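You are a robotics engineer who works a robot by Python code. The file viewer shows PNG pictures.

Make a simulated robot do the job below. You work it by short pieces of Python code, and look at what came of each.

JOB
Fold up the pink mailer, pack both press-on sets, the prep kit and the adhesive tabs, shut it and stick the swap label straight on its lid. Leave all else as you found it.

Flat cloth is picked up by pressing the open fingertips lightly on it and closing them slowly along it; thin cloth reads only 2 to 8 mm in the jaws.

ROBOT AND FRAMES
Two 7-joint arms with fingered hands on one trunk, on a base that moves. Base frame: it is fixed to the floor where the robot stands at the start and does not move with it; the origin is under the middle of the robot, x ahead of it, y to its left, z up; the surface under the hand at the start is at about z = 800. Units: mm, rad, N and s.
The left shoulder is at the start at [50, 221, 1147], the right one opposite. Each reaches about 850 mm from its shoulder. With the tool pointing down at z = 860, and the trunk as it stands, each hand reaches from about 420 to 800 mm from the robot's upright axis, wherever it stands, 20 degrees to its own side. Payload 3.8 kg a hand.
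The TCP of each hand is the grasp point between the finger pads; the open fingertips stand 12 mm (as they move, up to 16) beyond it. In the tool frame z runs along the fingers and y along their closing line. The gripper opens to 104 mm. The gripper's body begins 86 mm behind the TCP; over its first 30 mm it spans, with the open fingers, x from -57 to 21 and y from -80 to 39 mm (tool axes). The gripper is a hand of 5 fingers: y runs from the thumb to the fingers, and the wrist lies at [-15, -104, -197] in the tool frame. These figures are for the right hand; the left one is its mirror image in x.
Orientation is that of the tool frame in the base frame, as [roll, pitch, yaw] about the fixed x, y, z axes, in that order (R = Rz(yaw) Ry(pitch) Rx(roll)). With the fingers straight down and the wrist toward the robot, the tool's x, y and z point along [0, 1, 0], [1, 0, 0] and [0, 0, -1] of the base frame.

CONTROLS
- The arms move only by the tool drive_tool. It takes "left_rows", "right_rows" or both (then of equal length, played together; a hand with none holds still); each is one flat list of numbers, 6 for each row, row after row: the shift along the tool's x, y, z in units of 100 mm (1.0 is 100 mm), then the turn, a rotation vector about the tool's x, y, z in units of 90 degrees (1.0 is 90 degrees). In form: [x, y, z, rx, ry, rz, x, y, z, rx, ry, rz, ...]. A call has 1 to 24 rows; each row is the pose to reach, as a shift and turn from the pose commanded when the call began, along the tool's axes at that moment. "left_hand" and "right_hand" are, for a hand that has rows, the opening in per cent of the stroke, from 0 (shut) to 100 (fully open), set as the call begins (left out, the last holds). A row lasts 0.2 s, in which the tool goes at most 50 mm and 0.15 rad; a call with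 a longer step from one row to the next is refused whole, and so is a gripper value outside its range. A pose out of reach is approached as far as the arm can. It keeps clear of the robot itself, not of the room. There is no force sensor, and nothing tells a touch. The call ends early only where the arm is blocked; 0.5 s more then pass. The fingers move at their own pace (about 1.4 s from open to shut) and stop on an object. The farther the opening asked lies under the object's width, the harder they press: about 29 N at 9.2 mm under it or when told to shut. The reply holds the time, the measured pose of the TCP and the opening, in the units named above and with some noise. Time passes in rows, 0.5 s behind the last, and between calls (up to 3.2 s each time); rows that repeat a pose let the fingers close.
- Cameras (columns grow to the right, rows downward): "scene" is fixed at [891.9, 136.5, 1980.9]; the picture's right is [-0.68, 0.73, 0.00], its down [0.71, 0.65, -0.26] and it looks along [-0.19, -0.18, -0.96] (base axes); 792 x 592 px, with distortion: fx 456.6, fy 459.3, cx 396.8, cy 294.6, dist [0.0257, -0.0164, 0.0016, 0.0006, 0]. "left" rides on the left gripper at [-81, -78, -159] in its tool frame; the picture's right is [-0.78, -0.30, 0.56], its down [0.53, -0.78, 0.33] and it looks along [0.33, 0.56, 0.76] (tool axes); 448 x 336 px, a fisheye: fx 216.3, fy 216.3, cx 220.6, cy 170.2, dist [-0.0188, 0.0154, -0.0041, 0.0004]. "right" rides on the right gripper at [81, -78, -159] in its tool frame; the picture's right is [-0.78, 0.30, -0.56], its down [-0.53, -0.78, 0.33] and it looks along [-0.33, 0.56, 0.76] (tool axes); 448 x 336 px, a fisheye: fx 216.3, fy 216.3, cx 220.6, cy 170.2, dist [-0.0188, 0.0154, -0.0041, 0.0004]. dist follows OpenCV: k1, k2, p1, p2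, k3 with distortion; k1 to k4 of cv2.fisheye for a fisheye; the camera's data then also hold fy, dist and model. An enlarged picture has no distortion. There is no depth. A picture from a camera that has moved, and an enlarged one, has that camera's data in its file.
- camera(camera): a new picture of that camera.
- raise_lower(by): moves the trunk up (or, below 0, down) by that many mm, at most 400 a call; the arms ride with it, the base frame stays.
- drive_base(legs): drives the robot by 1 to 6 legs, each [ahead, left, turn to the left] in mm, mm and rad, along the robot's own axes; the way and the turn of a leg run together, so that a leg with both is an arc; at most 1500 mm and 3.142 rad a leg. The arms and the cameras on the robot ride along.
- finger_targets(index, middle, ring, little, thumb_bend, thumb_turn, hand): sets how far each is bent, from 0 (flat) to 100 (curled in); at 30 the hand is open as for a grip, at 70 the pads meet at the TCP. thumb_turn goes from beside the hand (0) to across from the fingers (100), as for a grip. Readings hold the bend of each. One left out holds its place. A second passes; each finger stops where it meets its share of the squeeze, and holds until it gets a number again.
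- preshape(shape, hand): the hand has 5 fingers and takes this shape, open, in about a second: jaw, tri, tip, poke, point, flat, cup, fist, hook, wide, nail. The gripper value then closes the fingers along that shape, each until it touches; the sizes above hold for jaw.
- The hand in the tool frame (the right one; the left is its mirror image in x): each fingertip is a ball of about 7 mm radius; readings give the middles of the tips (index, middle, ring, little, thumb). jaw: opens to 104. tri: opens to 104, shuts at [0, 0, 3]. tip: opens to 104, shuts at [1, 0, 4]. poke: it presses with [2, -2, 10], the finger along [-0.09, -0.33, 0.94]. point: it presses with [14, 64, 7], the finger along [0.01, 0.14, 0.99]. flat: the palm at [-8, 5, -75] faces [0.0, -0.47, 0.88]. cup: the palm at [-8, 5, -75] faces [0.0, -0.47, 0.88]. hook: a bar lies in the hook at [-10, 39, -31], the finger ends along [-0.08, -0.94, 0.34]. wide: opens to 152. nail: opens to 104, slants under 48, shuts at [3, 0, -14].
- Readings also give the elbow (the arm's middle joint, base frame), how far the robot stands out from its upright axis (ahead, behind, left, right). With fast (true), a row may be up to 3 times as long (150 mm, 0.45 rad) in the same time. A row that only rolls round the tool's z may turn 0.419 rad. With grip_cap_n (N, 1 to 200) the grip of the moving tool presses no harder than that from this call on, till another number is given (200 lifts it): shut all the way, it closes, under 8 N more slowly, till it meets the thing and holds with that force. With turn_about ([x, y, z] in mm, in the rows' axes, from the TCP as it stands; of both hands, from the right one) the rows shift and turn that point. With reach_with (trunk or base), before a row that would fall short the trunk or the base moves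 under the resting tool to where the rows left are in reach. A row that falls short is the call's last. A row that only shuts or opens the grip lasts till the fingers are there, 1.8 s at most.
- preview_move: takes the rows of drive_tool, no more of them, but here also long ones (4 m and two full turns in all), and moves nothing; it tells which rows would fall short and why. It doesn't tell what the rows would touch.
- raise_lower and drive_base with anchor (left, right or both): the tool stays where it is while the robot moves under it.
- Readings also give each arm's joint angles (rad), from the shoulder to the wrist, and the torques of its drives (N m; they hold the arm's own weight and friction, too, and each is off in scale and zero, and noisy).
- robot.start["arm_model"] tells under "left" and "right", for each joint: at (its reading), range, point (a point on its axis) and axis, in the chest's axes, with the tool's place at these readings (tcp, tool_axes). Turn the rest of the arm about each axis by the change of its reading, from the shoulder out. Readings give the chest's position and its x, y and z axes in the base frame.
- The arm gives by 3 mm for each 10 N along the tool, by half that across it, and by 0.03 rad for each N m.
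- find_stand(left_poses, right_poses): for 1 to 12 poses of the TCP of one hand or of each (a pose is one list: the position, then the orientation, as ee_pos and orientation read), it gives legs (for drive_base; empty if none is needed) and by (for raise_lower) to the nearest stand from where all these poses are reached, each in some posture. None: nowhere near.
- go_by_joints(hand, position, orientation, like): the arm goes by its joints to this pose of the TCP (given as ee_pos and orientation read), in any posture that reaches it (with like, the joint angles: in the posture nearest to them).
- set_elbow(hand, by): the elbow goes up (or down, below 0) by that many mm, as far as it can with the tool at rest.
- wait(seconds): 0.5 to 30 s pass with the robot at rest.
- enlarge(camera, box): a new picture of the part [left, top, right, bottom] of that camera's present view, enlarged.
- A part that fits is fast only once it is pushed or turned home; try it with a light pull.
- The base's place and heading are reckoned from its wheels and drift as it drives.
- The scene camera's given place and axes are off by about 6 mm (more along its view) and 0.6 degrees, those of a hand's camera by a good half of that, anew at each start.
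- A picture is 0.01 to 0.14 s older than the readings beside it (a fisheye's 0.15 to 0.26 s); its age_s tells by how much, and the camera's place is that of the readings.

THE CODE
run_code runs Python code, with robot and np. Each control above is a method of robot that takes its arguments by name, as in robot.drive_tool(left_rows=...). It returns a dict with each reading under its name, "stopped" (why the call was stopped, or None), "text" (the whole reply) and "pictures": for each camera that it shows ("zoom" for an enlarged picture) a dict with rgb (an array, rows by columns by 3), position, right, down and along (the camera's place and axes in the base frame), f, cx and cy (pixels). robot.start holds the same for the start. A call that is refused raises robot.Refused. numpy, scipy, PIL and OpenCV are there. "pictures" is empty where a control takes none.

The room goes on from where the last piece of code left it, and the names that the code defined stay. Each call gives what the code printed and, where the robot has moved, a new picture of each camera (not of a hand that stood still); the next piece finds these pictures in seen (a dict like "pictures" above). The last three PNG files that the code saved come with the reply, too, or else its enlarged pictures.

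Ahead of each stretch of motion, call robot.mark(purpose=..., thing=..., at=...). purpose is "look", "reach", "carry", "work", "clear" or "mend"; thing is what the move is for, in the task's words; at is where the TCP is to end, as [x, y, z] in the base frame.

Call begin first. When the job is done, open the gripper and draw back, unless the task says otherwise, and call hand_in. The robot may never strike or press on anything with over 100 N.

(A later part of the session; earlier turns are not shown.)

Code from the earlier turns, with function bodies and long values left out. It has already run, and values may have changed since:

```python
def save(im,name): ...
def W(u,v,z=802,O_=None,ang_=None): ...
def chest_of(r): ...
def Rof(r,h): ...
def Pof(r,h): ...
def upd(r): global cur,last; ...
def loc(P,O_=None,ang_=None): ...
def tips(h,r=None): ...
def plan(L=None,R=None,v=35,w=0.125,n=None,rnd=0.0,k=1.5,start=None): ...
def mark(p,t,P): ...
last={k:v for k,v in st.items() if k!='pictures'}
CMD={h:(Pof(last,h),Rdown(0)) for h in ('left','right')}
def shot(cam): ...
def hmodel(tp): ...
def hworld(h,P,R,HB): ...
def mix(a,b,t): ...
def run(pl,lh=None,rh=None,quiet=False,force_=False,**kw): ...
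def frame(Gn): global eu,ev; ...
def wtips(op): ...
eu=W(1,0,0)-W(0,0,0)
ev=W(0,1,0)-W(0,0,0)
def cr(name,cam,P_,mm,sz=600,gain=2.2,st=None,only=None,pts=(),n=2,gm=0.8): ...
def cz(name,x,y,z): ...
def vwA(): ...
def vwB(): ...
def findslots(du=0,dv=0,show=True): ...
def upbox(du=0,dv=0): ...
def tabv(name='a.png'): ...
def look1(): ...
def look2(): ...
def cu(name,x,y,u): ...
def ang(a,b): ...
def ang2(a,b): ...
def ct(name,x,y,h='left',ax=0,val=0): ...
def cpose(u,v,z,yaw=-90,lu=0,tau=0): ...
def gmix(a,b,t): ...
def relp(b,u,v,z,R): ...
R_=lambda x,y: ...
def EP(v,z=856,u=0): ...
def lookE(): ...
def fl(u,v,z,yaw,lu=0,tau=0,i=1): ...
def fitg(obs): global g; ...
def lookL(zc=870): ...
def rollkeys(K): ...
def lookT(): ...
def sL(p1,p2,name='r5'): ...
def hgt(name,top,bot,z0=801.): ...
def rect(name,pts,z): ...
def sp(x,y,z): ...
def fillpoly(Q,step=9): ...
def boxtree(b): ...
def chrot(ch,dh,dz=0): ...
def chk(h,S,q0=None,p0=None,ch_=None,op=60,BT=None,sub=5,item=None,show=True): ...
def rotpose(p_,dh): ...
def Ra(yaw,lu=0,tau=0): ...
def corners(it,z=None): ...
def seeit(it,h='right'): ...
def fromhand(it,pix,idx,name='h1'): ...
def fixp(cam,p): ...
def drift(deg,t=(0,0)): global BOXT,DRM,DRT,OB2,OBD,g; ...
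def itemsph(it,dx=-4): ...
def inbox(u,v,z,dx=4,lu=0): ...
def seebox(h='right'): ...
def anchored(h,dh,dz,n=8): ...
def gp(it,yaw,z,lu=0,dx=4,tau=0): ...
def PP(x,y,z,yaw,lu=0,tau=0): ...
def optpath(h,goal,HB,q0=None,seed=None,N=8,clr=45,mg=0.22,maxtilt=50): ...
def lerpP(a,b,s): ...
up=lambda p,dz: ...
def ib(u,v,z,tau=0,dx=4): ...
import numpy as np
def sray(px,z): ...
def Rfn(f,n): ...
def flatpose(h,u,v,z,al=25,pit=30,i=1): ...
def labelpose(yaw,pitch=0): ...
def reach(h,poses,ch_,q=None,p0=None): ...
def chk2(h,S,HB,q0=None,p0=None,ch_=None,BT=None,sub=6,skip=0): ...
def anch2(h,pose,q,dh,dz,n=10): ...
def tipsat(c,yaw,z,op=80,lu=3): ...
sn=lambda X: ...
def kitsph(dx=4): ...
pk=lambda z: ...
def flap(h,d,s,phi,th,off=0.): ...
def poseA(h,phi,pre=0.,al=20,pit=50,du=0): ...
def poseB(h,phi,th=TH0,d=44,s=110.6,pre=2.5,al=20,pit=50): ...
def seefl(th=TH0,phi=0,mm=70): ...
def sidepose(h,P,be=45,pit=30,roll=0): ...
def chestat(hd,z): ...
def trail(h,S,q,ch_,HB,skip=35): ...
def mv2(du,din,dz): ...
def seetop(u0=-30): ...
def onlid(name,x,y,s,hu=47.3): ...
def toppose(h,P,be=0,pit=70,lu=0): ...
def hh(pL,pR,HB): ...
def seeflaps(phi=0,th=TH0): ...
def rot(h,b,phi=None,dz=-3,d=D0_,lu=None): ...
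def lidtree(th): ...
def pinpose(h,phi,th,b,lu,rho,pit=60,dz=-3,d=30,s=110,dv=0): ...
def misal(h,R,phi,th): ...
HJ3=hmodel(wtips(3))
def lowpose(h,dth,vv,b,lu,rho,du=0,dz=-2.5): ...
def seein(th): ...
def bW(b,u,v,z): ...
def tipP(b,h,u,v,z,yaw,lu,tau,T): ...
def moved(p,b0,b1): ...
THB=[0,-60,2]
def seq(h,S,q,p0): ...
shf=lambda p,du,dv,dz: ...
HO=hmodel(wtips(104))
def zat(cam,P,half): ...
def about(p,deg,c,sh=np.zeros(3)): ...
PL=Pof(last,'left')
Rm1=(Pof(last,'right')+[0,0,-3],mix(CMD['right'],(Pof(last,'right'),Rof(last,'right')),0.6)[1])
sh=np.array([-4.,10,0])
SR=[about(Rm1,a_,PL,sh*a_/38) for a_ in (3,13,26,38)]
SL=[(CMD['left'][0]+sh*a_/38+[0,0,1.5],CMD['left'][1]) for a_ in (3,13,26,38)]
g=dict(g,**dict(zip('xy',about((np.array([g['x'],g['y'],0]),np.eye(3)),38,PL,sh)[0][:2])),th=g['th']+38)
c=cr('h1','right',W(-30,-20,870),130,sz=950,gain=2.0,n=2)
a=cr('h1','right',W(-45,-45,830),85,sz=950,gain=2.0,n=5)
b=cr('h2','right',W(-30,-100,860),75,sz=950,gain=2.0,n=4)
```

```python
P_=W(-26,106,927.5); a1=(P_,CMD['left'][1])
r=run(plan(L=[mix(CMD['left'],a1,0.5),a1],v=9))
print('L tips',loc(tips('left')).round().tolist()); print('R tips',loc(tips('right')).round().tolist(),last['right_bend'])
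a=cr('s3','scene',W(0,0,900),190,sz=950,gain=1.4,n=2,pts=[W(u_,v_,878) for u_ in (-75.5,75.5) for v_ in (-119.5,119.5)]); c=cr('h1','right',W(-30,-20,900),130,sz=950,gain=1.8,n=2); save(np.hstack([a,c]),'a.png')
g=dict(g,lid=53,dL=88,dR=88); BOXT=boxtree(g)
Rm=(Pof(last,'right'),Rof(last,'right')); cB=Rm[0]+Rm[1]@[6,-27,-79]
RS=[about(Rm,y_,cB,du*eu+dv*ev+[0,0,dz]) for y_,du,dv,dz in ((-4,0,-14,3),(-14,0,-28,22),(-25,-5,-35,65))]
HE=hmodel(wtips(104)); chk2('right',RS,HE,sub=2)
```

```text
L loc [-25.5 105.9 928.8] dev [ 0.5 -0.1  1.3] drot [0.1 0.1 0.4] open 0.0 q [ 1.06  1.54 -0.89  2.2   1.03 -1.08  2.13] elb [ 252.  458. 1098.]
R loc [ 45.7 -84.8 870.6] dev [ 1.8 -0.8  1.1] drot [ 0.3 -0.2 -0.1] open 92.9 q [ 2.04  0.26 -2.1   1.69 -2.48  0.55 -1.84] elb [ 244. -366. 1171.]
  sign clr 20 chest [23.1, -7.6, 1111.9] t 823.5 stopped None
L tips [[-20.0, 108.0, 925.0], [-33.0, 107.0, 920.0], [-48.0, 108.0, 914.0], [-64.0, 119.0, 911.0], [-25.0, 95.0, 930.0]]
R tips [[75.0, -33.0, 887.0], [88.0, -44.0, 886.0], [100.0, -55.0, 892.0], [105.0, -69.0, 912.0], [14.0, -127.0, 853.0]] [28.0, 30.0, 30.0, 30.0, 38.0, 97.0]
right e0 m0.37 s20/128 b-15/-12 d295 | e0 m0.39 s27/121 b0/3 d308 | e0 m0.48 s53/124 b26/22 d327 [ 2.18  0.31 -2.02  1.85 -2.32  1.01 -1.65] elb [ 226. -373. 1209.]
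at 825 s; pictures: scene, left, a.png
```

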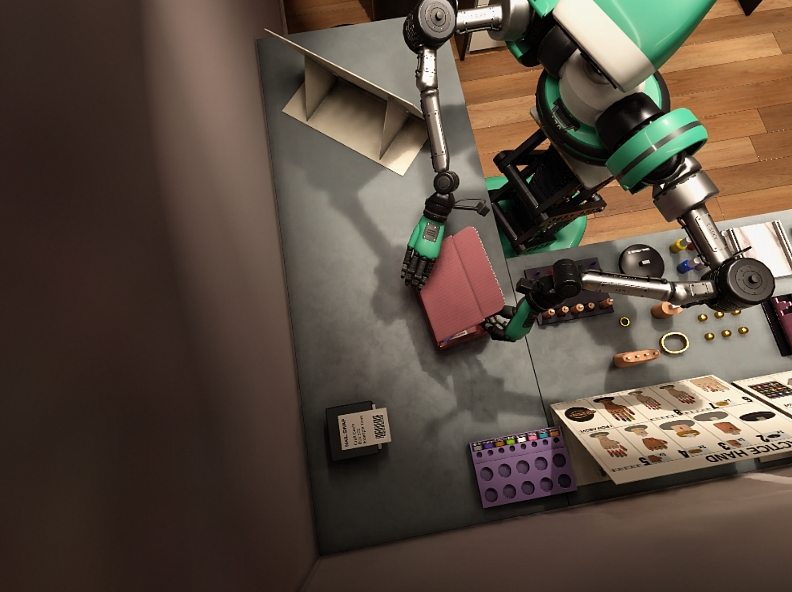

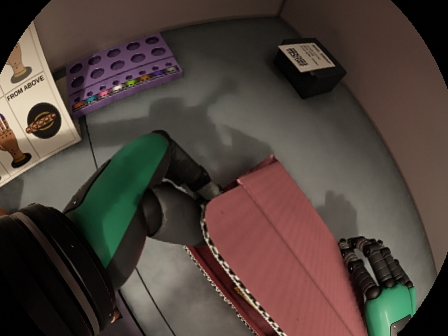

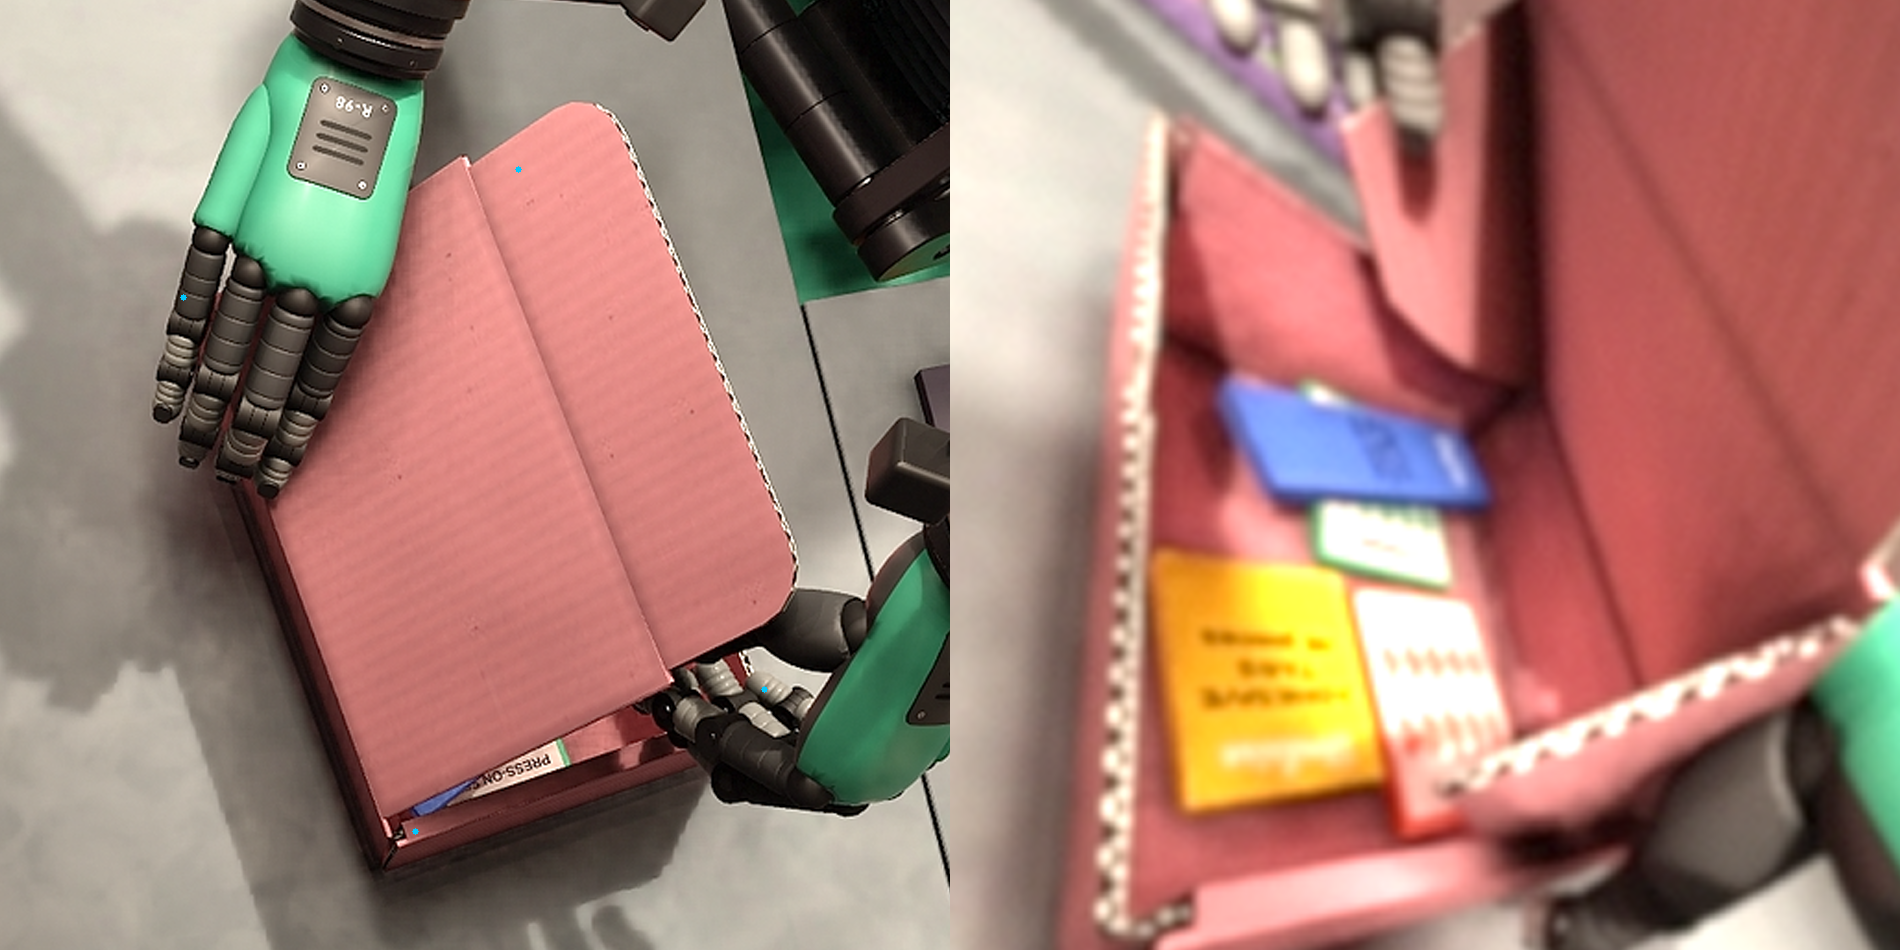

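```python
RS=[about(Rm,y_,cB,du*eu+dv*ev+[0,0,dz]) for y_,du,dv,dz in ((-3,0,-10,6),(-12,0,-27,22),(-24,-5,-36,65))]
mark('clear','pink mailer',RS[-1][0])
r=run(plan(R=RS,v=12,w=0.1))
r=upd(robot.wait(seconds=0.5))
a=cr('s3','scene',W(0,0,900),190,sz=950,gain=1.4,n=2,pts=[W(u_,v_,878) for u_ in (-75.5,75.5) for v_ in (-119.5,119.5)]); c=cr('h1','right',W(-10,-30,900),150,sz=950,gain=1.4,n=2); save(np.hstack([a,c]),'a.png')
```

```text
L loc [-25.9 105.4 928.1] dev [ 0.1 -0.6  0.6] drot [ 0.1  0.2 -0. ] open 0.0 q [ 1.06  1.54 -0.9   2.2   1.03 -1.07  2.13] elb [ 252.  458. 1098.]
R loc [  49.8 -140.3  935.1] dev [ 0.9  0.3 -0.5] drot [-0.   0.2 -0. ] open 99.8 q [ 2.18  0.32 -2.02  1.85 -2.32  0.99 -1.66] elb [ 228. -375. 1211.]
  sign clr 68 chest [23.3, -8.2, 1112.8] t 828.0 stopped None
at 829 s; pictures: scene, right, a.png
```

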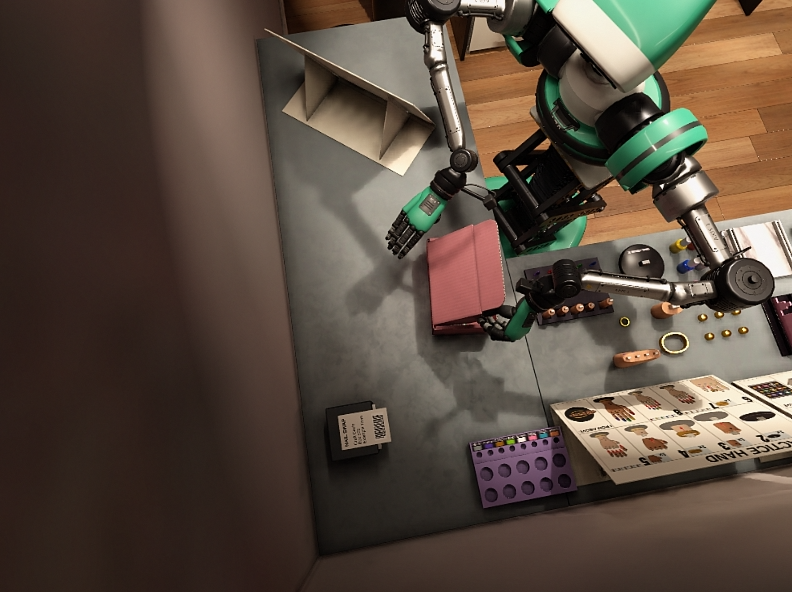

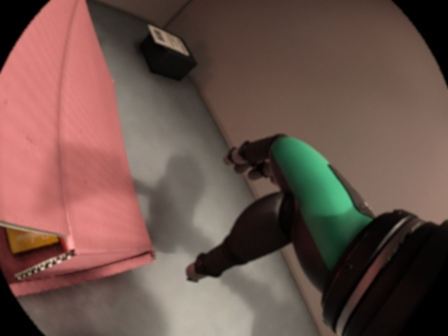

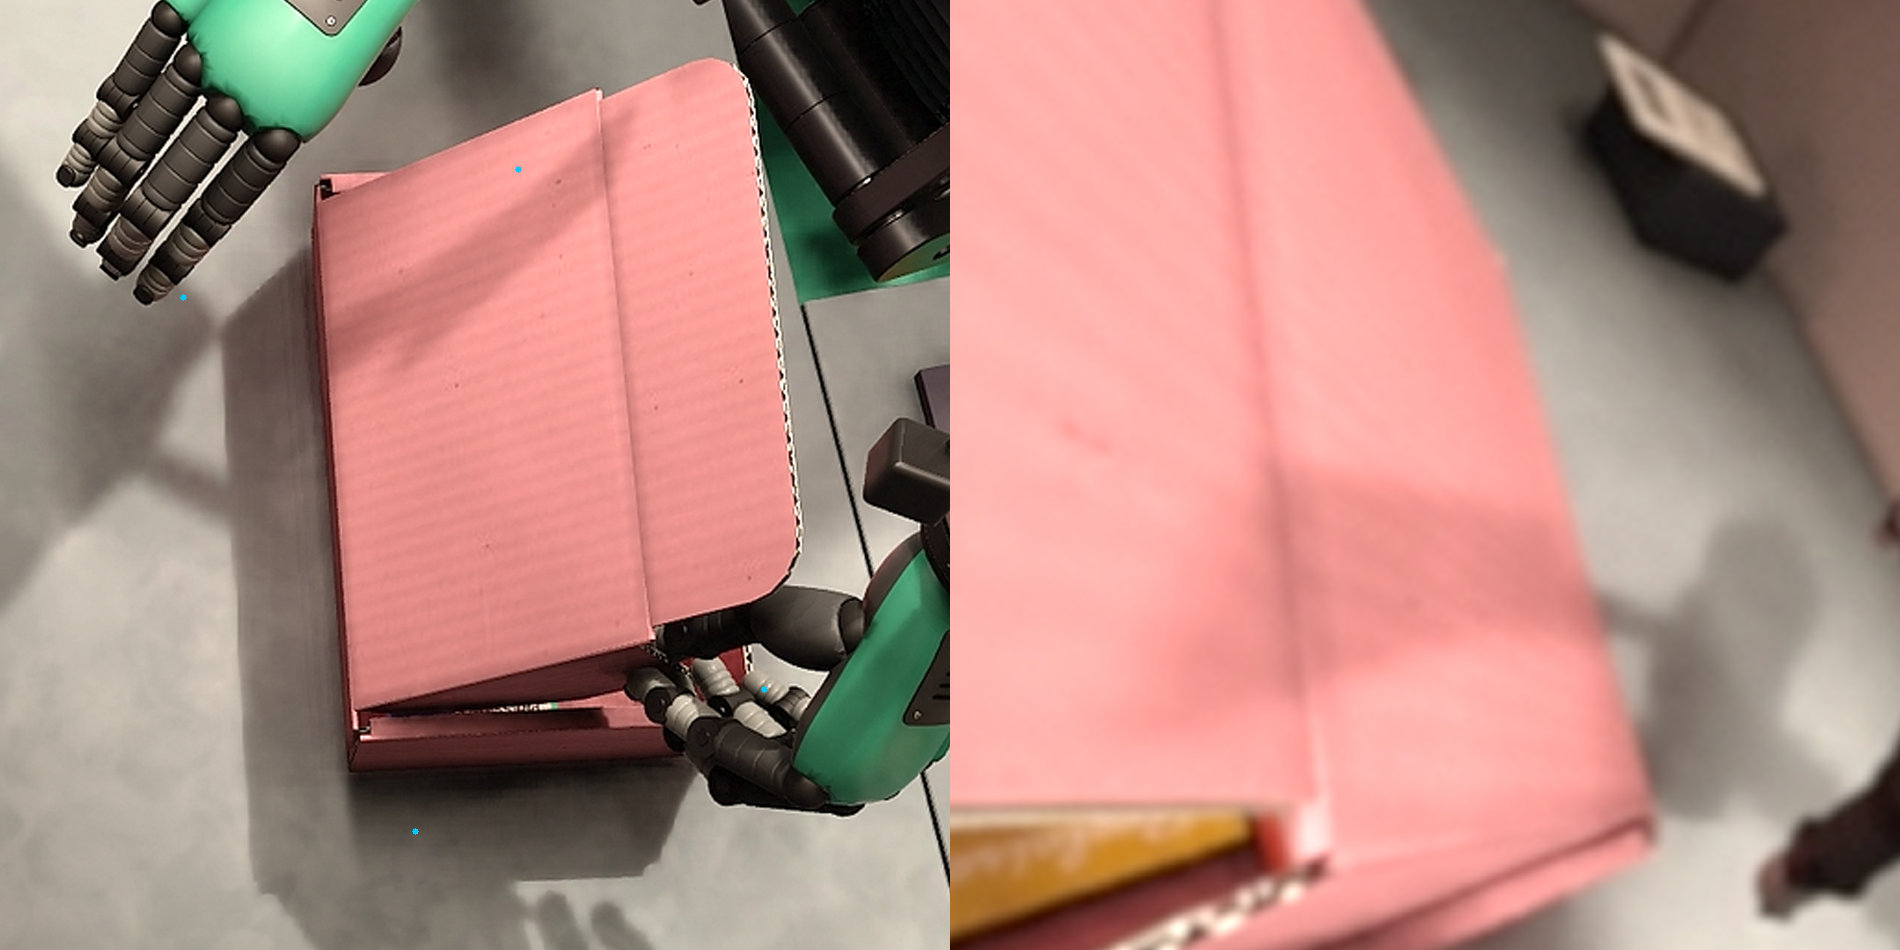

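```python
fitg([((75.5,-119.5),cz('s3',320,174,878)),((82,-116),cz('s3',315,185,877)),((82,116),cz('s3',352,730,877)),((75.5,119.5),cz('s3',358,737,878)),((74.5,119),cz('s3',351,771,802))]); frame(g); print(g['x'],g['y'],g['th'])
print('lid R',onlid('s3',599,90,146,82),'lid L',onlid('s3',653,637,146,82))
print('L tips',loc(tips('left')).round().tolist())
PL=CMD['left'][0]; ch=chest_of(last)
for ang_,sh in ((36,np.array([0,-10,0.])),(36,np.array([15,-10,0.]))):
    c=about((np.array([g['x'],g['y'],0]),np.eye(3)),28,PL,sh)[0]; print(c.round())
    SL=[about(CMD['left'],a_,PL,sh*a_/ang_) for a_ in (12,24,ang_)]
    chk2('left',SL,HJ3,skip=35)
b=dict(g,x=c[0],y=c[1],th=g['th']+28)
T0=tipP(b,'right',-50,-45,1045,20,28,0,THB); mR=up(mix(CMD['right'],T0,0.5),35)
chk2('right',[mR,T0],HO,BT=boxtree(b)); chk2('right',[mR,T0],HO,BT=boxtree(g)); print(hh(SL[-1],T0,HO),hh(SL[-1],tipP(b,'right',-55,-45,1005,20,28,0,THB),HO))
```

```text
dth -19.48 moved [-31.3 -10. ] res [2.1 2.2 2.3 2.2 0.2]
540.2307478660202 32.26948820968305 -44.80998706415221
lid R (array([ -22. , -108.5,  978.6]), np.float64(45.4)) lid L (array([-22.6, 106.1, 978. ]), np.float64(45.7))
L tips [[-27.0, 111.0, 928.0], [-40.0, 112.0, 918.0], [-55.0, 105.0, 913.0], [-74.0, 110.0, 910.0], [-32.0, 98.0, 929.0]]
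[595.   9.   0.]
left e0 m0.27 s208/220 b5/10 d287 | e0 m0.26 s199/233 b-3/1 d287 | e0 m0.22 s195/245 b-8/-6 d288 [ 1.13  1.18 -0.93  2.22  0.71 -1.76  2.78] elb [ 320.  403. 1042.]
[610.   9.   0.]
left e0 m0.29 s207/220 b2/9 d282 | e0 m0.29 s198/232 b-10/-3 d278 | e0 m0.25 s196/242 b-21/-17 d274 [ 1.14  1.16 -0.93  2.16  0.7  -1.74  2.75] elb [ 325.  398. 1040.]
right e0 m0.57 s83/140 b12/-2 d334 | e0 m0.41 s130/219 b73/3 d334 [ 2.31  0.01 -1.84  1.52 -2.15  1.09 -1.76] elb [ 241. -284. 1252.]
right e0 m0.57 s83/140 b35/36 d334 | e0 m0.41 s130/219 b107/82 d334 [ 2.31  0.01 -1.84  1.52 -2.15  1.09 -1.76] elb [ 241. -284. 1252.]
3.707268473285737 -21.304759168174876
at 829 s; pictures: none, as the robot has not moved
```

```python
sh=np.array([5,-10,0.]); ang_=34
SL=[about(CMD['left'],a_,PL,sh*a_/ang_) for a_ in (12,24,ang_)]
c=about((np.array([g['x'],g['y'],0]),np.eye(3)),27,PL,sh)[0]; b=dict(g,x=c[0],y=c[1],th=g['th']+27,lid=51.5); print(c.round(),b['th'])
def lidpt(s,th,off=0.,L=0.,ph=0.,hu=82.):
    t_=np.radians(th); p=np.radians(th+ph)
    return hu-s*np.sin(t_)-L*np.sin(p)+off*np.cos(p), 876+s*np.cos(t_)+L*np.cos(p)+off*np.sin(p)
for yw,tau in ((45,0),(50,-10),(40,-15)):
    u_,z_=lidpt(188,45.5,10)
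    T1=tipP(b,'right',u_,-72,z_,yw,28,tau,THB); T0=(T1[0]+[0,0,45]-25*np.array([-np.sin(np.radians(b['th'])),np.cos(np.radians(b['th'])),0]),T1[1])
    mR=(CMD['right'][0]+[0,-25,70],mix(CMD['right'],T0,0.4)[1])
    chk2('right',[mR,T0,T1],HO,BT=boxtree(b),skip=5); print([round(hh(SL[-1],p,HO)) for p in (T0,T1)])
```

```text
[598.   9.   0.] -17.80998706415221
right e0 m0.55 s76/117 b19/18 d343 | e0 m0.57 s115/136 b65/31 d359 | e0 m0.52 s139/228 b59/8 d323 [ 2.33  0.12 -1.92  1.66 -2.1   0.81 -2.09] elb [ 231. -316. 1255.]
[67, 22]
right e0 m0.54 s74/102 b20/19 d343 | e0 m0.57 s104/117 b67/32 d366 | e0 m0.59 s125/194 b61/8 d335 [ 2.29  0.24 -1.91  1.74 -2.22  0.61 -2.08] elb [ 223. -349. 1244.]
[85, 56]
right e0 m0.54 s73/96 b20/20 d344 | e0 m0.58 s97/110 b70/32 d369 | e0 m0.47 s110/174 b64/8 d342 [ 2.23  0.3  -1.88  1.79 -2.4   0.68 -1.82] elb [ 222. -367. 1228.]
[103, 60]
at 829 s; pictures: none, as the robot has not moved
```

```python
u_,z_=lidpt(188,45.5,10)
T1=tipP(b,'right',u_,-72,z_,45,28,-10,THB); T0=(T1[0]+[0,0,50]-25*np.array([-np.sin(np.radians(b['th'])),np.cos(np.radians(b['th'])),0]),T1[1])
mR=(CMD['right'][0]+[0,-25,75],mix(CMD['right'],T0,0.4)[1])
mark('mend','pink mailer',SL[-1][0])
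r=run(plan(L=SL,R=[mR,T0],v=14,w=0.06))
r=upd(robot.wait(seconds=0.5))
frame(b)
a=cr('s3','scene',W(0,0,900),190,sz=950,gain=1.4,n=2,pts=[W(u_,v_,878) for u_ in (-75.5,75.5) for v_ in (-119.5,119.5)]); c=cr('h1','right',W(-10,0,930),150,sz=950,gain=1.2,n=2); save(np.hstack([a,c]),'a.png')
```

```text
L loc [-23.2 107.8 927.7] dev [-0.1  0.3  0.2] drot [ 0.   0.2 -0.3] open 0.0 q [ 1.11  1.19 -0.91  2.21  0.72 -1.72  2.73] elb [ 318.  407. 1044.]
R loc [  72.1  -31.4 1091.8] dev [ 0.2 -0.2 -1.3] drot [-0.1 -0.1  0.2] open 99.8 q [ 2.38  0.33 -1.89  1.77 -2.08  0.65 -2.12] elb [ 201. -368. 1266.]
  sign clr 158 chest [23.9, -8.2, 1112.8] t 832.4 stopped None
at 833 s; pictures: scene, right, left, a.png
```

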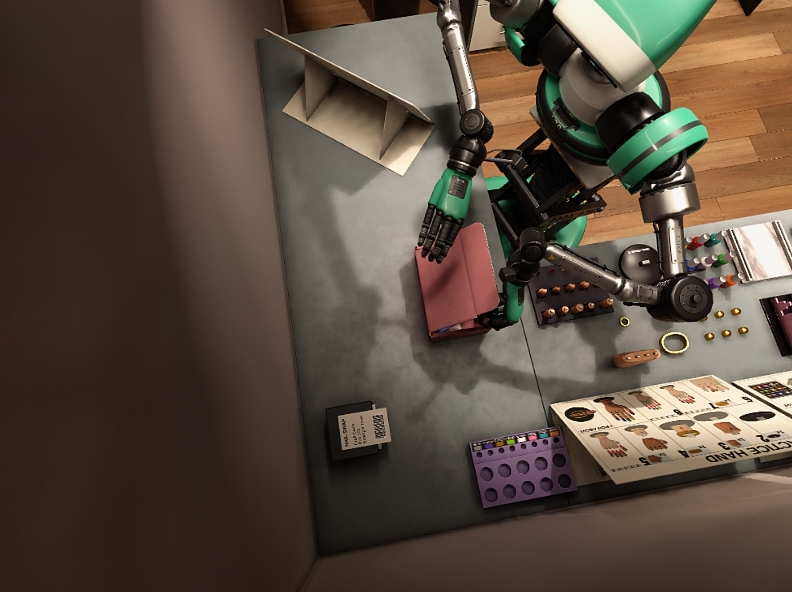

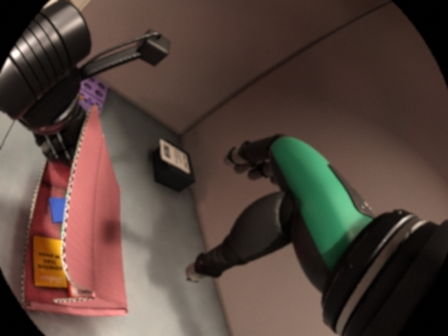

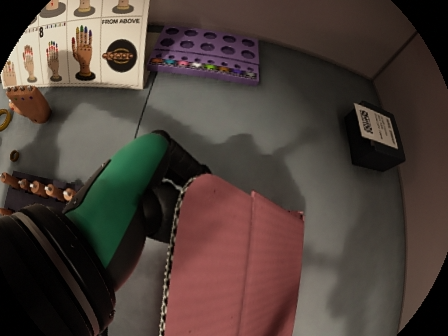

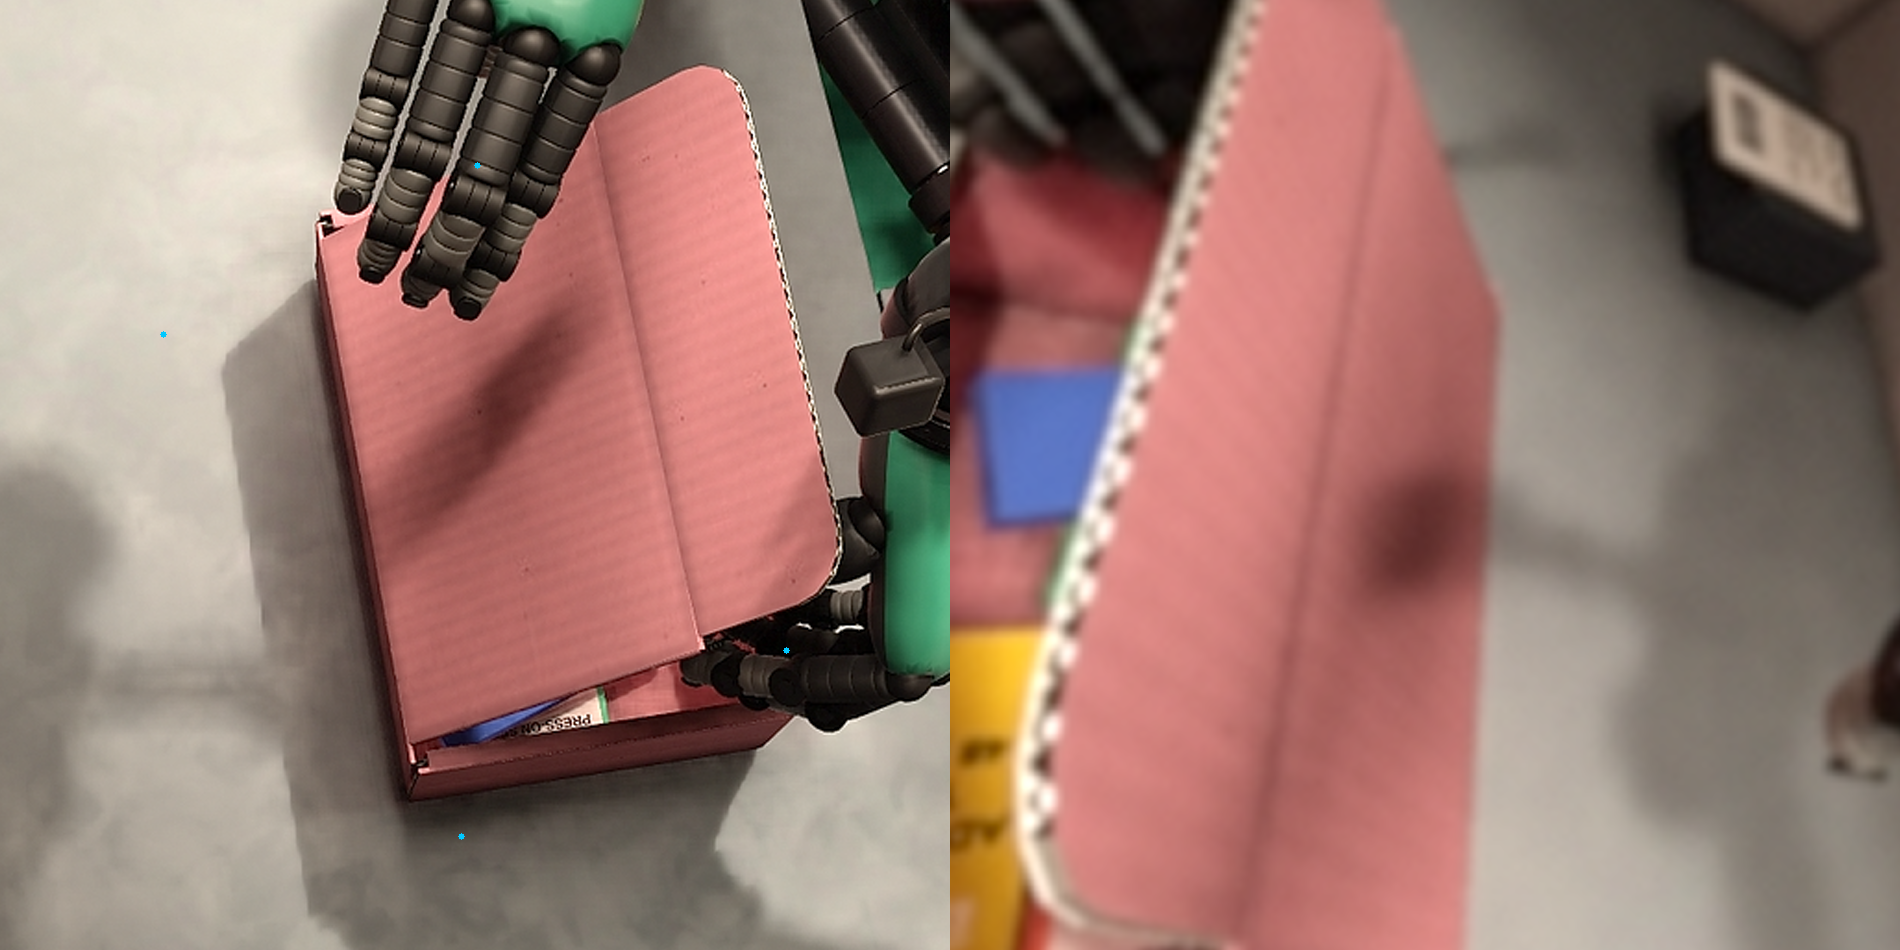

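```python
g=b; frame(g)
fitg([((75.5,-119.5),cz('s3',319,212,878)),((82,-116),cz('s3',316,224,877)),((82,116),cz('s3',411,764,877)),((75.5,119.5),cz('s3',419,771,878)),((74.5,119),cz('s3',410,801,802)),((-74.5,119),cz('s3',757,748,802))]); frame(g); print(g['x'],g['y'],g['th'])
print('lid L',onlid('s3',703,650,146,82),'tuck',onlid('s3',792,330,212,82))
print('L tips',loc(tips('left')).round().tolist()); print('R tips',loc(tips('right')).round().tolist())
g=dict(g,lid=53,dL=120,dR=88); BOXT=boxtree(g)
yw=20-g['th']
u_,z_=lidpt(186,47,9.5); T1=tipP(g,'right',u_,-70,z_,yw,28,-10,THB); T0=(T1[0]+[0,0,35]+5*eu,T1[1])
chk2('right',[T0,T1],HO,skip=5); print([round(hh(CMD['left'],p,HO)) for p in (T0,T1)])
L0=(Pof(last,'left'),Rof(last,'left')); print('left axes',[ (L0[1][:,i]@np.c_[eu,ev,[0,0,1]]).round(2).tolist() for i in range(3)])
for op in (20,35,50):
    H=hworld('left',*L0,hmodel(wtips(op))); print(op,loc(H[:5,:3]).round().tolist())
```

```text
dth -20.85 moved [-37.3   5. ] res [2.2 2.6 2.6 1.5 0.7 0.7]
563.8038889307227 24.916483784847934 -38.65558441323286
lid L (array([-22.6, 107.2, 978. ]), np.float64(45.7)) tuck (array([ -66.6,    6.9, 1027.2]), np.float64(44.5))
L tips [[-29.0, 103.0, 928.0], [-42.0, 100.0, 917.0], [-52.0, 85.0, 912.0], [-70.0, 82.0, 910.0], [-27.0, 91.0, 929.0]]
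R tips [[57.0, 6.0, 1114.0], [72.0, -1.0, 1116.0], [86.0, -8.0, 1124.0], [92.0, -23.0, 1143.0], [30.0, -97.0, 1063.0]]
right e0 m0.46 s162/209 b92/35 d371 | e0 m0.43 s155/260 b57/7 d355 [ 2.4   0.03 -1.89  1.79 -2.18  0.98 -1.81] elb [ 227. -286. 1273.]
[16, 4]
left axes [[-0.64, -0.47, -0.61], [-0.36, 0.88, -0.3], [0.68, 0.02, -0.73]]
20 [[-34.0, 119.0, 923.0], [-45.0, 111.0, 913.0], [-58.0, 104.0, 906.0], [-78.0, 98.0, 906.0], [-26.0, 85.0, 931.0]]
35 [[-37.0, 125.0, 921.0], [-48.0, 117.0, 911.0], [-61.0, 110.0, 903.0], [-81.0, 104.0, 905.0], [-24.0, 79.0, 933.0]]
50 [[-39.0, 132.0, 919.0], [-50.0, 124.0, 909.0], [-64.0, 117.0, 901.0], [-84.0, 109.0, 903.0], [-21.0, 72.0, 936.0]]
at 833 s; pictures: none, as the robot has not moved
```

```python
for ay,tau,lu in ((30,-20,28),(36,-15,25),(25,-28,28)):
    yw=ay-g['th']; u_,z_=lidpt(186,45.5,12); T1=tipP(g,'right',u_,-72,z_,yw,lu,tau,THB); T0=(T1[0]+[0,0,30]+5*eu,T1[1])
    chk2('right',[T0,T1],HO,skip=5); print([round(hh(CMD['left'],p,HO)) for p in (T0,T1)])
# left exit: open, turn back, slide off the flap's corner toward me
g=dict(g,lid=52,dL=90); BOXT=boxtree(g); cP=CMD['left'][0]
LX=[about(CMD['left'],-14,cP,6*ev+[0,0,3]),about(CMD['left'],-28,cP,-22*eu+10*ev+[0,0,14]),about(CMD['left'],-34,cP,-50*eu+14*ev+[0,0,22]),about(CMD['left'],-40,cP,-62*eu+60*ev+[0,0,32])]
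H4=hmodel(wtips(42))
for p_ in [CMD['left']]+LX:
    H=hworld('left',*p_,H4); d_,i_=BOXT.query(H[:,:3]); c_=d_-H[:,3]; j=np.argsort(c_)[:3]
    print([(round(c_[x]),int(x),loc(BOXT.data[i_[x]]).round().tolist()) for x in j],'thumb',loc(H[4,:3]).round(),'idx',loc(H[0,:3]).round())
```

```text
right e0 m0.58 s159/203 b93/38 d378 | e0 m0.47 s144/223 b63/12 d371 [ 2.33  0.18 -1.87  1.9  -2.39  0.81 -1.86] elb [ 224. -331. 1256.]
[18, 3]
right e0 m0.54 s161/206 b90/38 d373 | e0 m0.54 s154/238 b60/12 d362 [ 2.38  0.13 -1.89  1.82 -2.14  0.72 -2.08] elb [ 222. -316. 1268.]
[12, -2]
right e0 m0.32 s135/198 b96/38 d380 | e0 m0.22 s114/196 b65/12 d384 [ 2.22  0.27 -1.83  1.99 -2.64  0.84 -1.69] elb [ 227. -360. 1227.]
[26, 17]
[(1, 30, [-61.0, 83.0, 1012.0]), (4, 29, [-72.0, 84.0, 1024.0]), (5, 31, [-42.0, 72.0, 996.0])] thumb [-22.  75. 934.] idx [-38. 128. 920.]
[(1, 30, [-66.0, 89.0, 1016.0]), (6, 31, [-53.0, 79.0, 1004.0]), (7, 29, [-68.0, 98.0, 1020.0])] thumb [-29.  79. 937.] idx [-31. 134. 923.]
[(17, 31, [-69.0, 92.0, 1020.0]), (18, 30, [-68.0, 98.0, 1020.0]), (22, 0, [-35.0, 109.0, 932.0])] thumb [-58.  83. 948.] idx [-47. 136. 934.]
[(40, 31, [-72.0, 90.0, 1024.0]), (41, 32, [-72.0, 90.0, 1024.0]), (41, 0, [-35.0, 109.0, 932.0])] thumb [-88.  87. 956.] idx [-72. 139. 942.]
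[(60, 34, [-65.0, 101.0, 1016.0]), (60, 33, [-65.0, 101.0, 1016.0]), (63, 4, [-56.0, 102.0, 1008.0])] thumb [-103.  133.  966.] idx [-82. 184. 952.]
at 833 s; pictures: none, as the robot has not moved
```

```python
yw=25-g['th']; u_,z_=lidpt(186,45.5,20); T1=tipP(g,'right',u_,-74,z_,yw,28,-28,THB)
mT=mix(CMD['right'],T1,0.5); mT=(mT[0]-15*ev+[0,0,10],mT[1])
chk2('right',[mT,T1],HO); print([round(hh(CMD['left'],mix(a_,b_,t_),HO)) for a_,b_ in ((CMD['right'],mT),(mT,T1)) for t_ in (0,0.5,1)])
mark('reach','pink mailer',T1[0])
r=run(plan(R=[mT,T1],v=20))
mark('clear','pink mailer',LX[-1][0])
r=run(plan(L=LX[:2],v=10,w=0.1),lh=42)
r=upd(robot.wait(seconds=0.5))
a=cr('s3','scene',W(0,0,900),190,sz=950,gain=1.4,n=2,pts=[W(u_,v_,878) for u_ in (-75.5,75.5) for v_ in (-119.5,119.5)]); c=cr('h1','left',W(-30,100,930),110,sz=950,gain=1.5,n=2); save(np.hstack([a,c]),'a.png')
```

```text
right e0 m0.52 s149/186 b109/58 d380 | e0 m0.24 s115/186 b68/14 d385 [ 2.22  0.29 -1.82  1.98 -2.63  0.83 -1.72] elb [ 224. -364. 1228.]
[94, 82, 70, 70, 49, 24]
L loc [-34.6 100.7 927.8] dev [-0.2  0.3  0.3] drot [ 0.   0.2 -0.3] open 0.0 q [ 1.11  1.19 -0.91  2.21  0.72 -1.72  2.73] elb [ 318.  407. 1044.]
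R loc [ -26.   -27.4 1057.7] dev [-0.1  0.   0.7] drot [-0.1 -0.1  0. ] open 99.9 q [ 2.21  0.29 -1.81  1.98 -2.63  0.83 -1.72] elb [ 224. -365. 1222.]
  sign clr 114 chest [23.7, -8.1, 1112.8] t 834.5 stopped None
L loc [-56.5 109.6 942.7] dev [-0.1 -0.9  1.2] drot [-0.2 -0.2  0.3] open 42.5 q [ 1.04  1.57 -0.84  2.25  1.01 -1.15  2.25] elb [ 247.  460. 1107.]
R loc [ -25.6  -27.3 1057.5] dev [0.2 0.2 0.5] drot [-0.1 -0.1  0. ] open 100.5 q [ 2.21  0.29 -1.81  1.98 -2.63  0.83 -1.73] elb [ 224. -365. 1222.]
  sign clr 114 chest [23.9, -8.0, 1112.8] t 836.2 stopped None
at 837 s; pictures: scene, right, left, a.png
```

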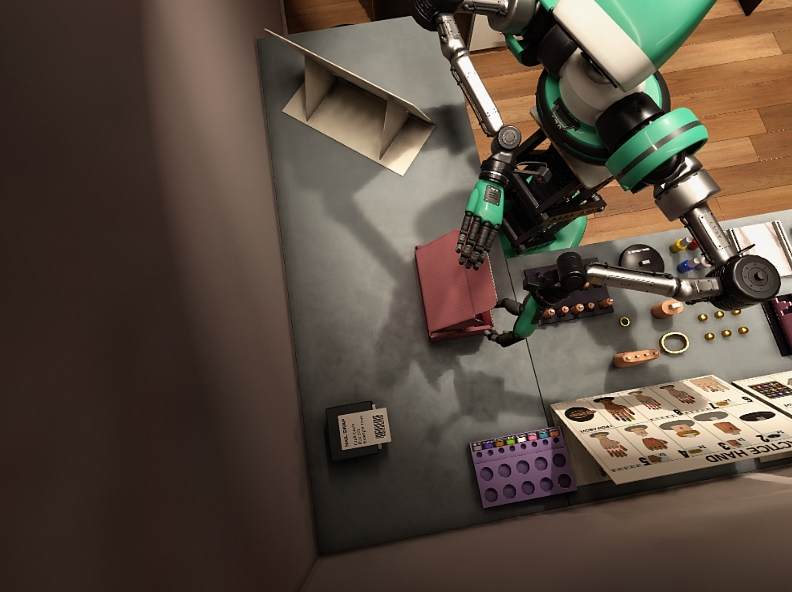

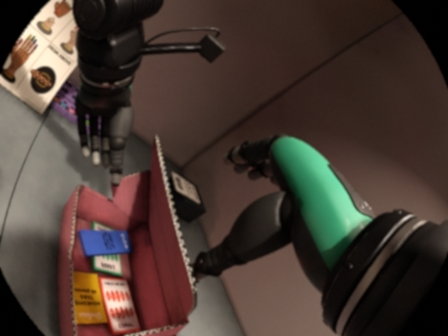

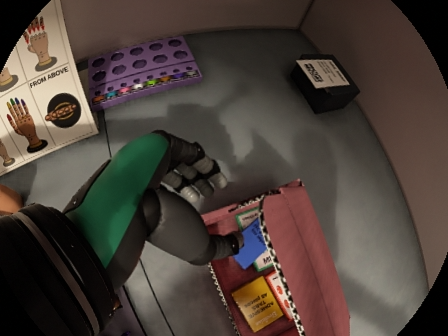

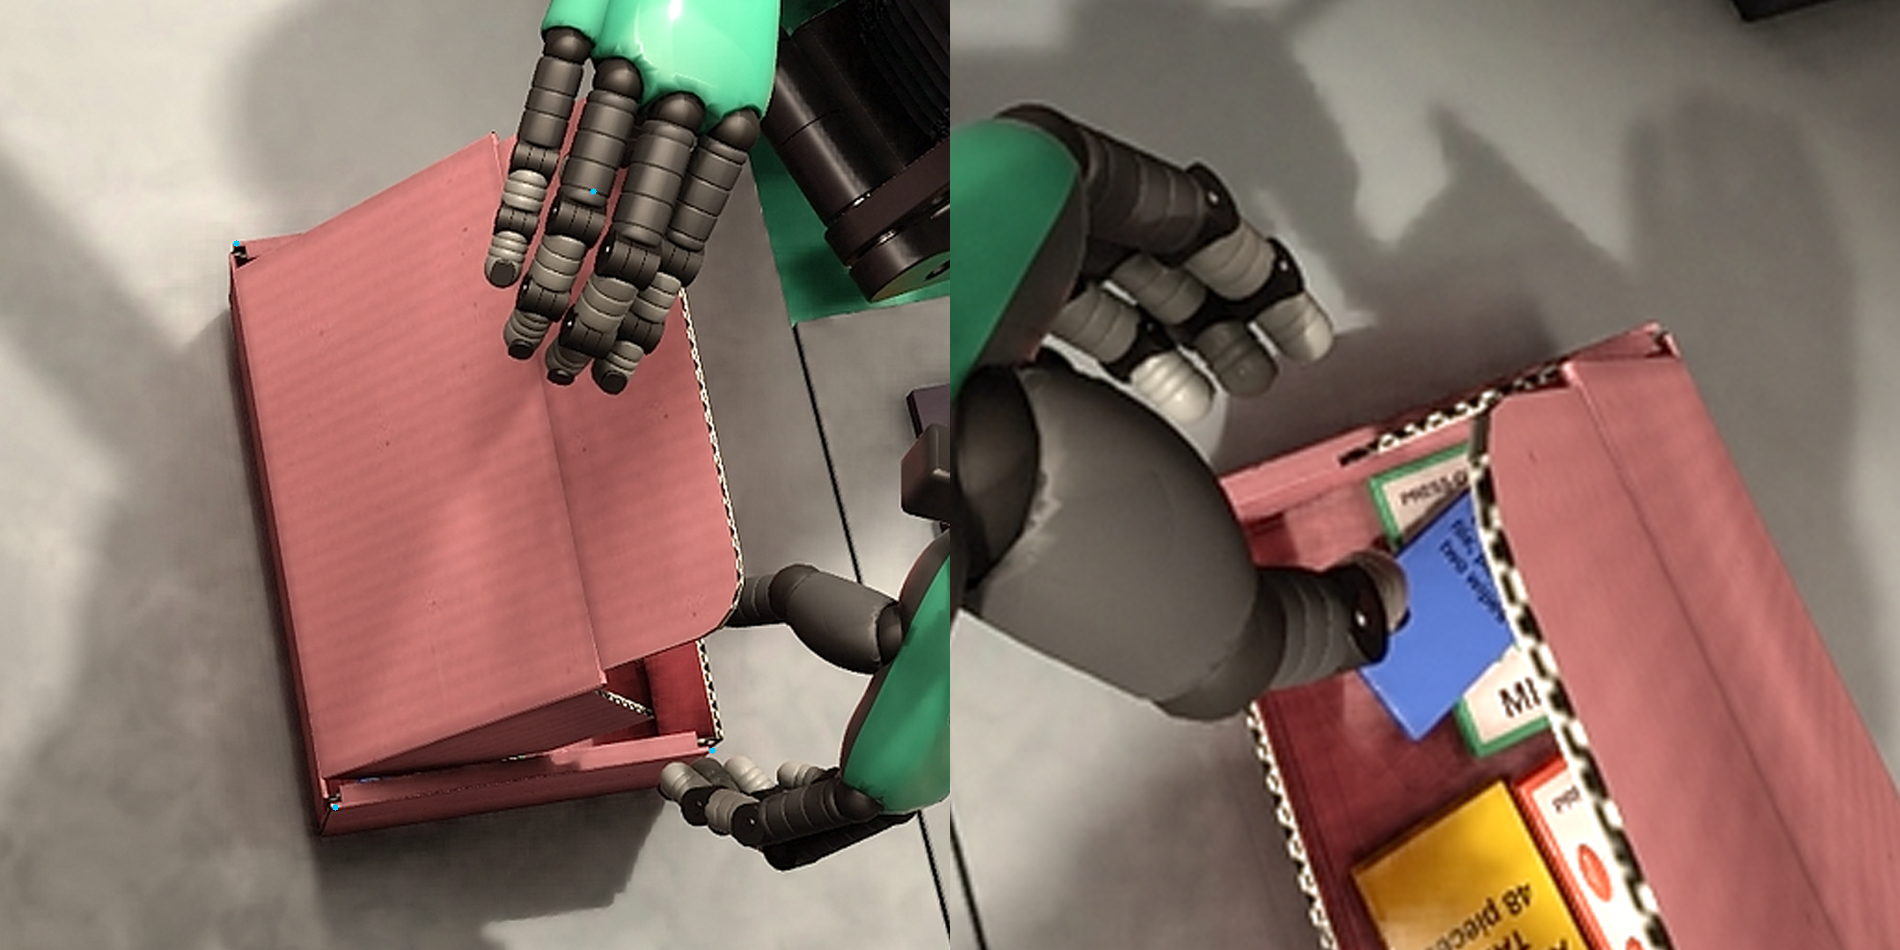

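```python
fitg([((75.5,-119.5),cz('s3',235,242,878)),((82,-116),cz('s3',230,255,877)),((82,116),cz('s3',327,798,877)),((75.5,119.5),cz('s3',335,805,878)),((-75.5,119.5),cz('s3',711,748,878))]); frame(g)
print('lid R',onlid('s3',494,131,146,82),'lid L',onlid('s3',605,685,146,82))
th_=loc(tips('right'))[4]; print('thumb',th_.round(1))
sT=np.sqrt((th_[0]-82)**2+(th_[2]-876)**2-9.5**2); thT=np.degrees(np.arctan2(82-th_[0],th_[2]-876))+np.degrees(np.arctan2(9.5,sT)); print(sT,thT)
HA=hmodel(wtips(85)); TA=wtips(85); print(TA.round(1))
def anch(b,z,v=45,u=82,yaw=-86.5): return tipP(b,'left',u,v,z,yaw,0,0,TA[[0,4]].mean(0))
A=anch(g,886); print(loc(hworld('left',*A,HA)[:5,:3]).round(1))
M1=(W(0,205,1000),mix(LX[3],A,0.55)[1]); A0=up(A,45)
g=dict(g,lid=48); BOXT=boxtree(g)
q=chk2('left',[LX[2],LX[3],M1],hmodel(wtips(42))); chk2('left',[M1,A0,A],HA,q,M1,BT=boxtree(dict(g,lid=92)))
def thumbP(b,u,v,z,yaw,lu=28,tau=0): return tipP(b,'right',u,v,z,yaw,lu,tau,THB)
SR=[]
for i_,t_ in enumerate((50,60,70,80,87)):
    u_,z_=lidpt(sT-(t_-thT)*0.06,t_,9.5); f_=(t_-thT)/(87-thT); SR.append(thumbP(g,u_,th_[1],z_,yw-8*f_,28+4*f_,-28+14*f_))
chk2('right',SR,HO,skip=5,BT=boxtree(dict(g,lid=93)))
print([round(hh(a_,SR[-1],HO)) for a_ in (M1,A0,A)],[round(hh(M1,x,HO)) for x in SR])
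```

```text
dth -0.01 moved [-1.3 -0.5] res [1.7 2.4 2.8 1.3 1.8]
lid R (array([ -16.1, -108.7,  984.2]), np.float64(42.2)) lid L (array([-15.4, 108.3, 985. ]), np.float64(41.8))
thumb [ -35.7  -71.9 1021. ]
186.45323512380355 41.981010311126184
[[  6.   48.9   3.5]
 [-11.   49.5   3.7]
 [-27.8  49.7   0. ]
 [-42.8  48.4 -18. ]
 [  0.  -49.7   2. ]]
[[ 82.   -4.4 885.3]
 [ 99.   -3.9 885.1]
 [115.8  -3.1 888.8]
 [130.7  -0.9 906.8]
 [ 82.   94.4 886.7]]
left e0 m0.23 s209/205 b46/25 d290 | e0 m0.25 s167/165 b70/47 d305 | e0 m0.50 s118/118 b98/68 d206 [ 1.46  0.99 -0.81  0.93  1.95 -1.5  -0.58] elb [ 368.  358. 1073.]
left e0 m0.50 s121/128 b198/140 d196 | e0 m0.18 s153/163 b105/47 d187 | e0 m0.19 s287/268 b60/2 d206 [ 1.57  0.41 -1.03  0.6   1.74 -1.76 -1.66] elb [ 420.  195. 1067.]
right e0 m0.24 s113/196 b188/123 d382 | e0 m0.23 s101/212 b159/97 d377 | e0 m0.22 s84/230 b129/65 d372 | e0 m0.21 s69/248 b97/34 d365 | e0 m0.20 s60/264 b74/11 d360 [ 2.07 -0.07 -1.93  1.93 -2.66  1.3  -1.53] elb [ 273. -269. 1184.]
[181, 96, 94] [174, 174, 177, 177, 181]
at 837 s; pictures: none, as the robot has not moved
```

```python
r=run(plan(L=LX[2:],v=22))
A=anch(g,886,55); A0=up(A,40)
mark('work','pink mailer',SR[-1][0])
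r=run(plan(L=[M1,A0],R=SR,v=22),lh=82)
r=upd(robot.wait(seconds=0.5))
print('thumb',loc(tips('right'))[4].round(1))
def see2(nmL=W(82,55,880),nmR=W(-90,-50,880)):
    a=cr('s3','scene',W(0,0,880),185,sz=1100,gain=1.3,n=2,pts=[W(u_,v_,878) for u_ in (-75.5,75.5) for v_ in (-119.5,119.5)]); c=cr('h1','left',nmL,100,sz=550,gain=1.3,n=2); d=cr('h2','right',nmR,100,sz=550,gain=1.2,n=2); save(np.hstack([a,np.vstack([c,d])]),'a.png')
see2()
```

```text
L loc [-94.5 161.7 960.8] dev [0.7 0.7 1.3] drot [ 0.  -0.1  0.1] open 42.5 q [ 1.04  1.83 -0.88  2.13  1.42 -0.83  1.72] elb [ 192.  474. 1154.]
R loc [ -24.3  -26.8 1057.3] dev [0.2 0.1 0.3] drot [-0.1  0.   0.1] open 97.8 q [ 2.21  0.29 -1.81  1.98 -2.63  0.83 -1.73] elb [ 222. -363. 1228.]
  sign clr 114 chest [23.9, -8.1, 1112.8] t 838.4 stopped None
L loc [ 86.1  53.3 929.6] dev [ 1.1 -1.5  0.8] drot [ 0.  -0.2 -0.1] open 86.0 q [ 1.66  0.39 -1.04  0.53  1.74 -1.83 -1.66] elb [ 423.  187. 1090.]
R loc [-79.2 -24.8 923.5] dev [ 0.5 -0.6 -1.4] drot [-0.1  0.3 -0.1] open 99.5 q [ 1.98 -0.04 -1.87  1.93 -2.71  1.34 -1.63] elb [ 279. -280. 1155.]
  sign clr 28 chest [24.8, -7.2, 1111.4] t 844.9 stopped None
thumb [-103.2  -75.9  894.8]
at 845 s; pictures: scene, right, left, a.png
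```

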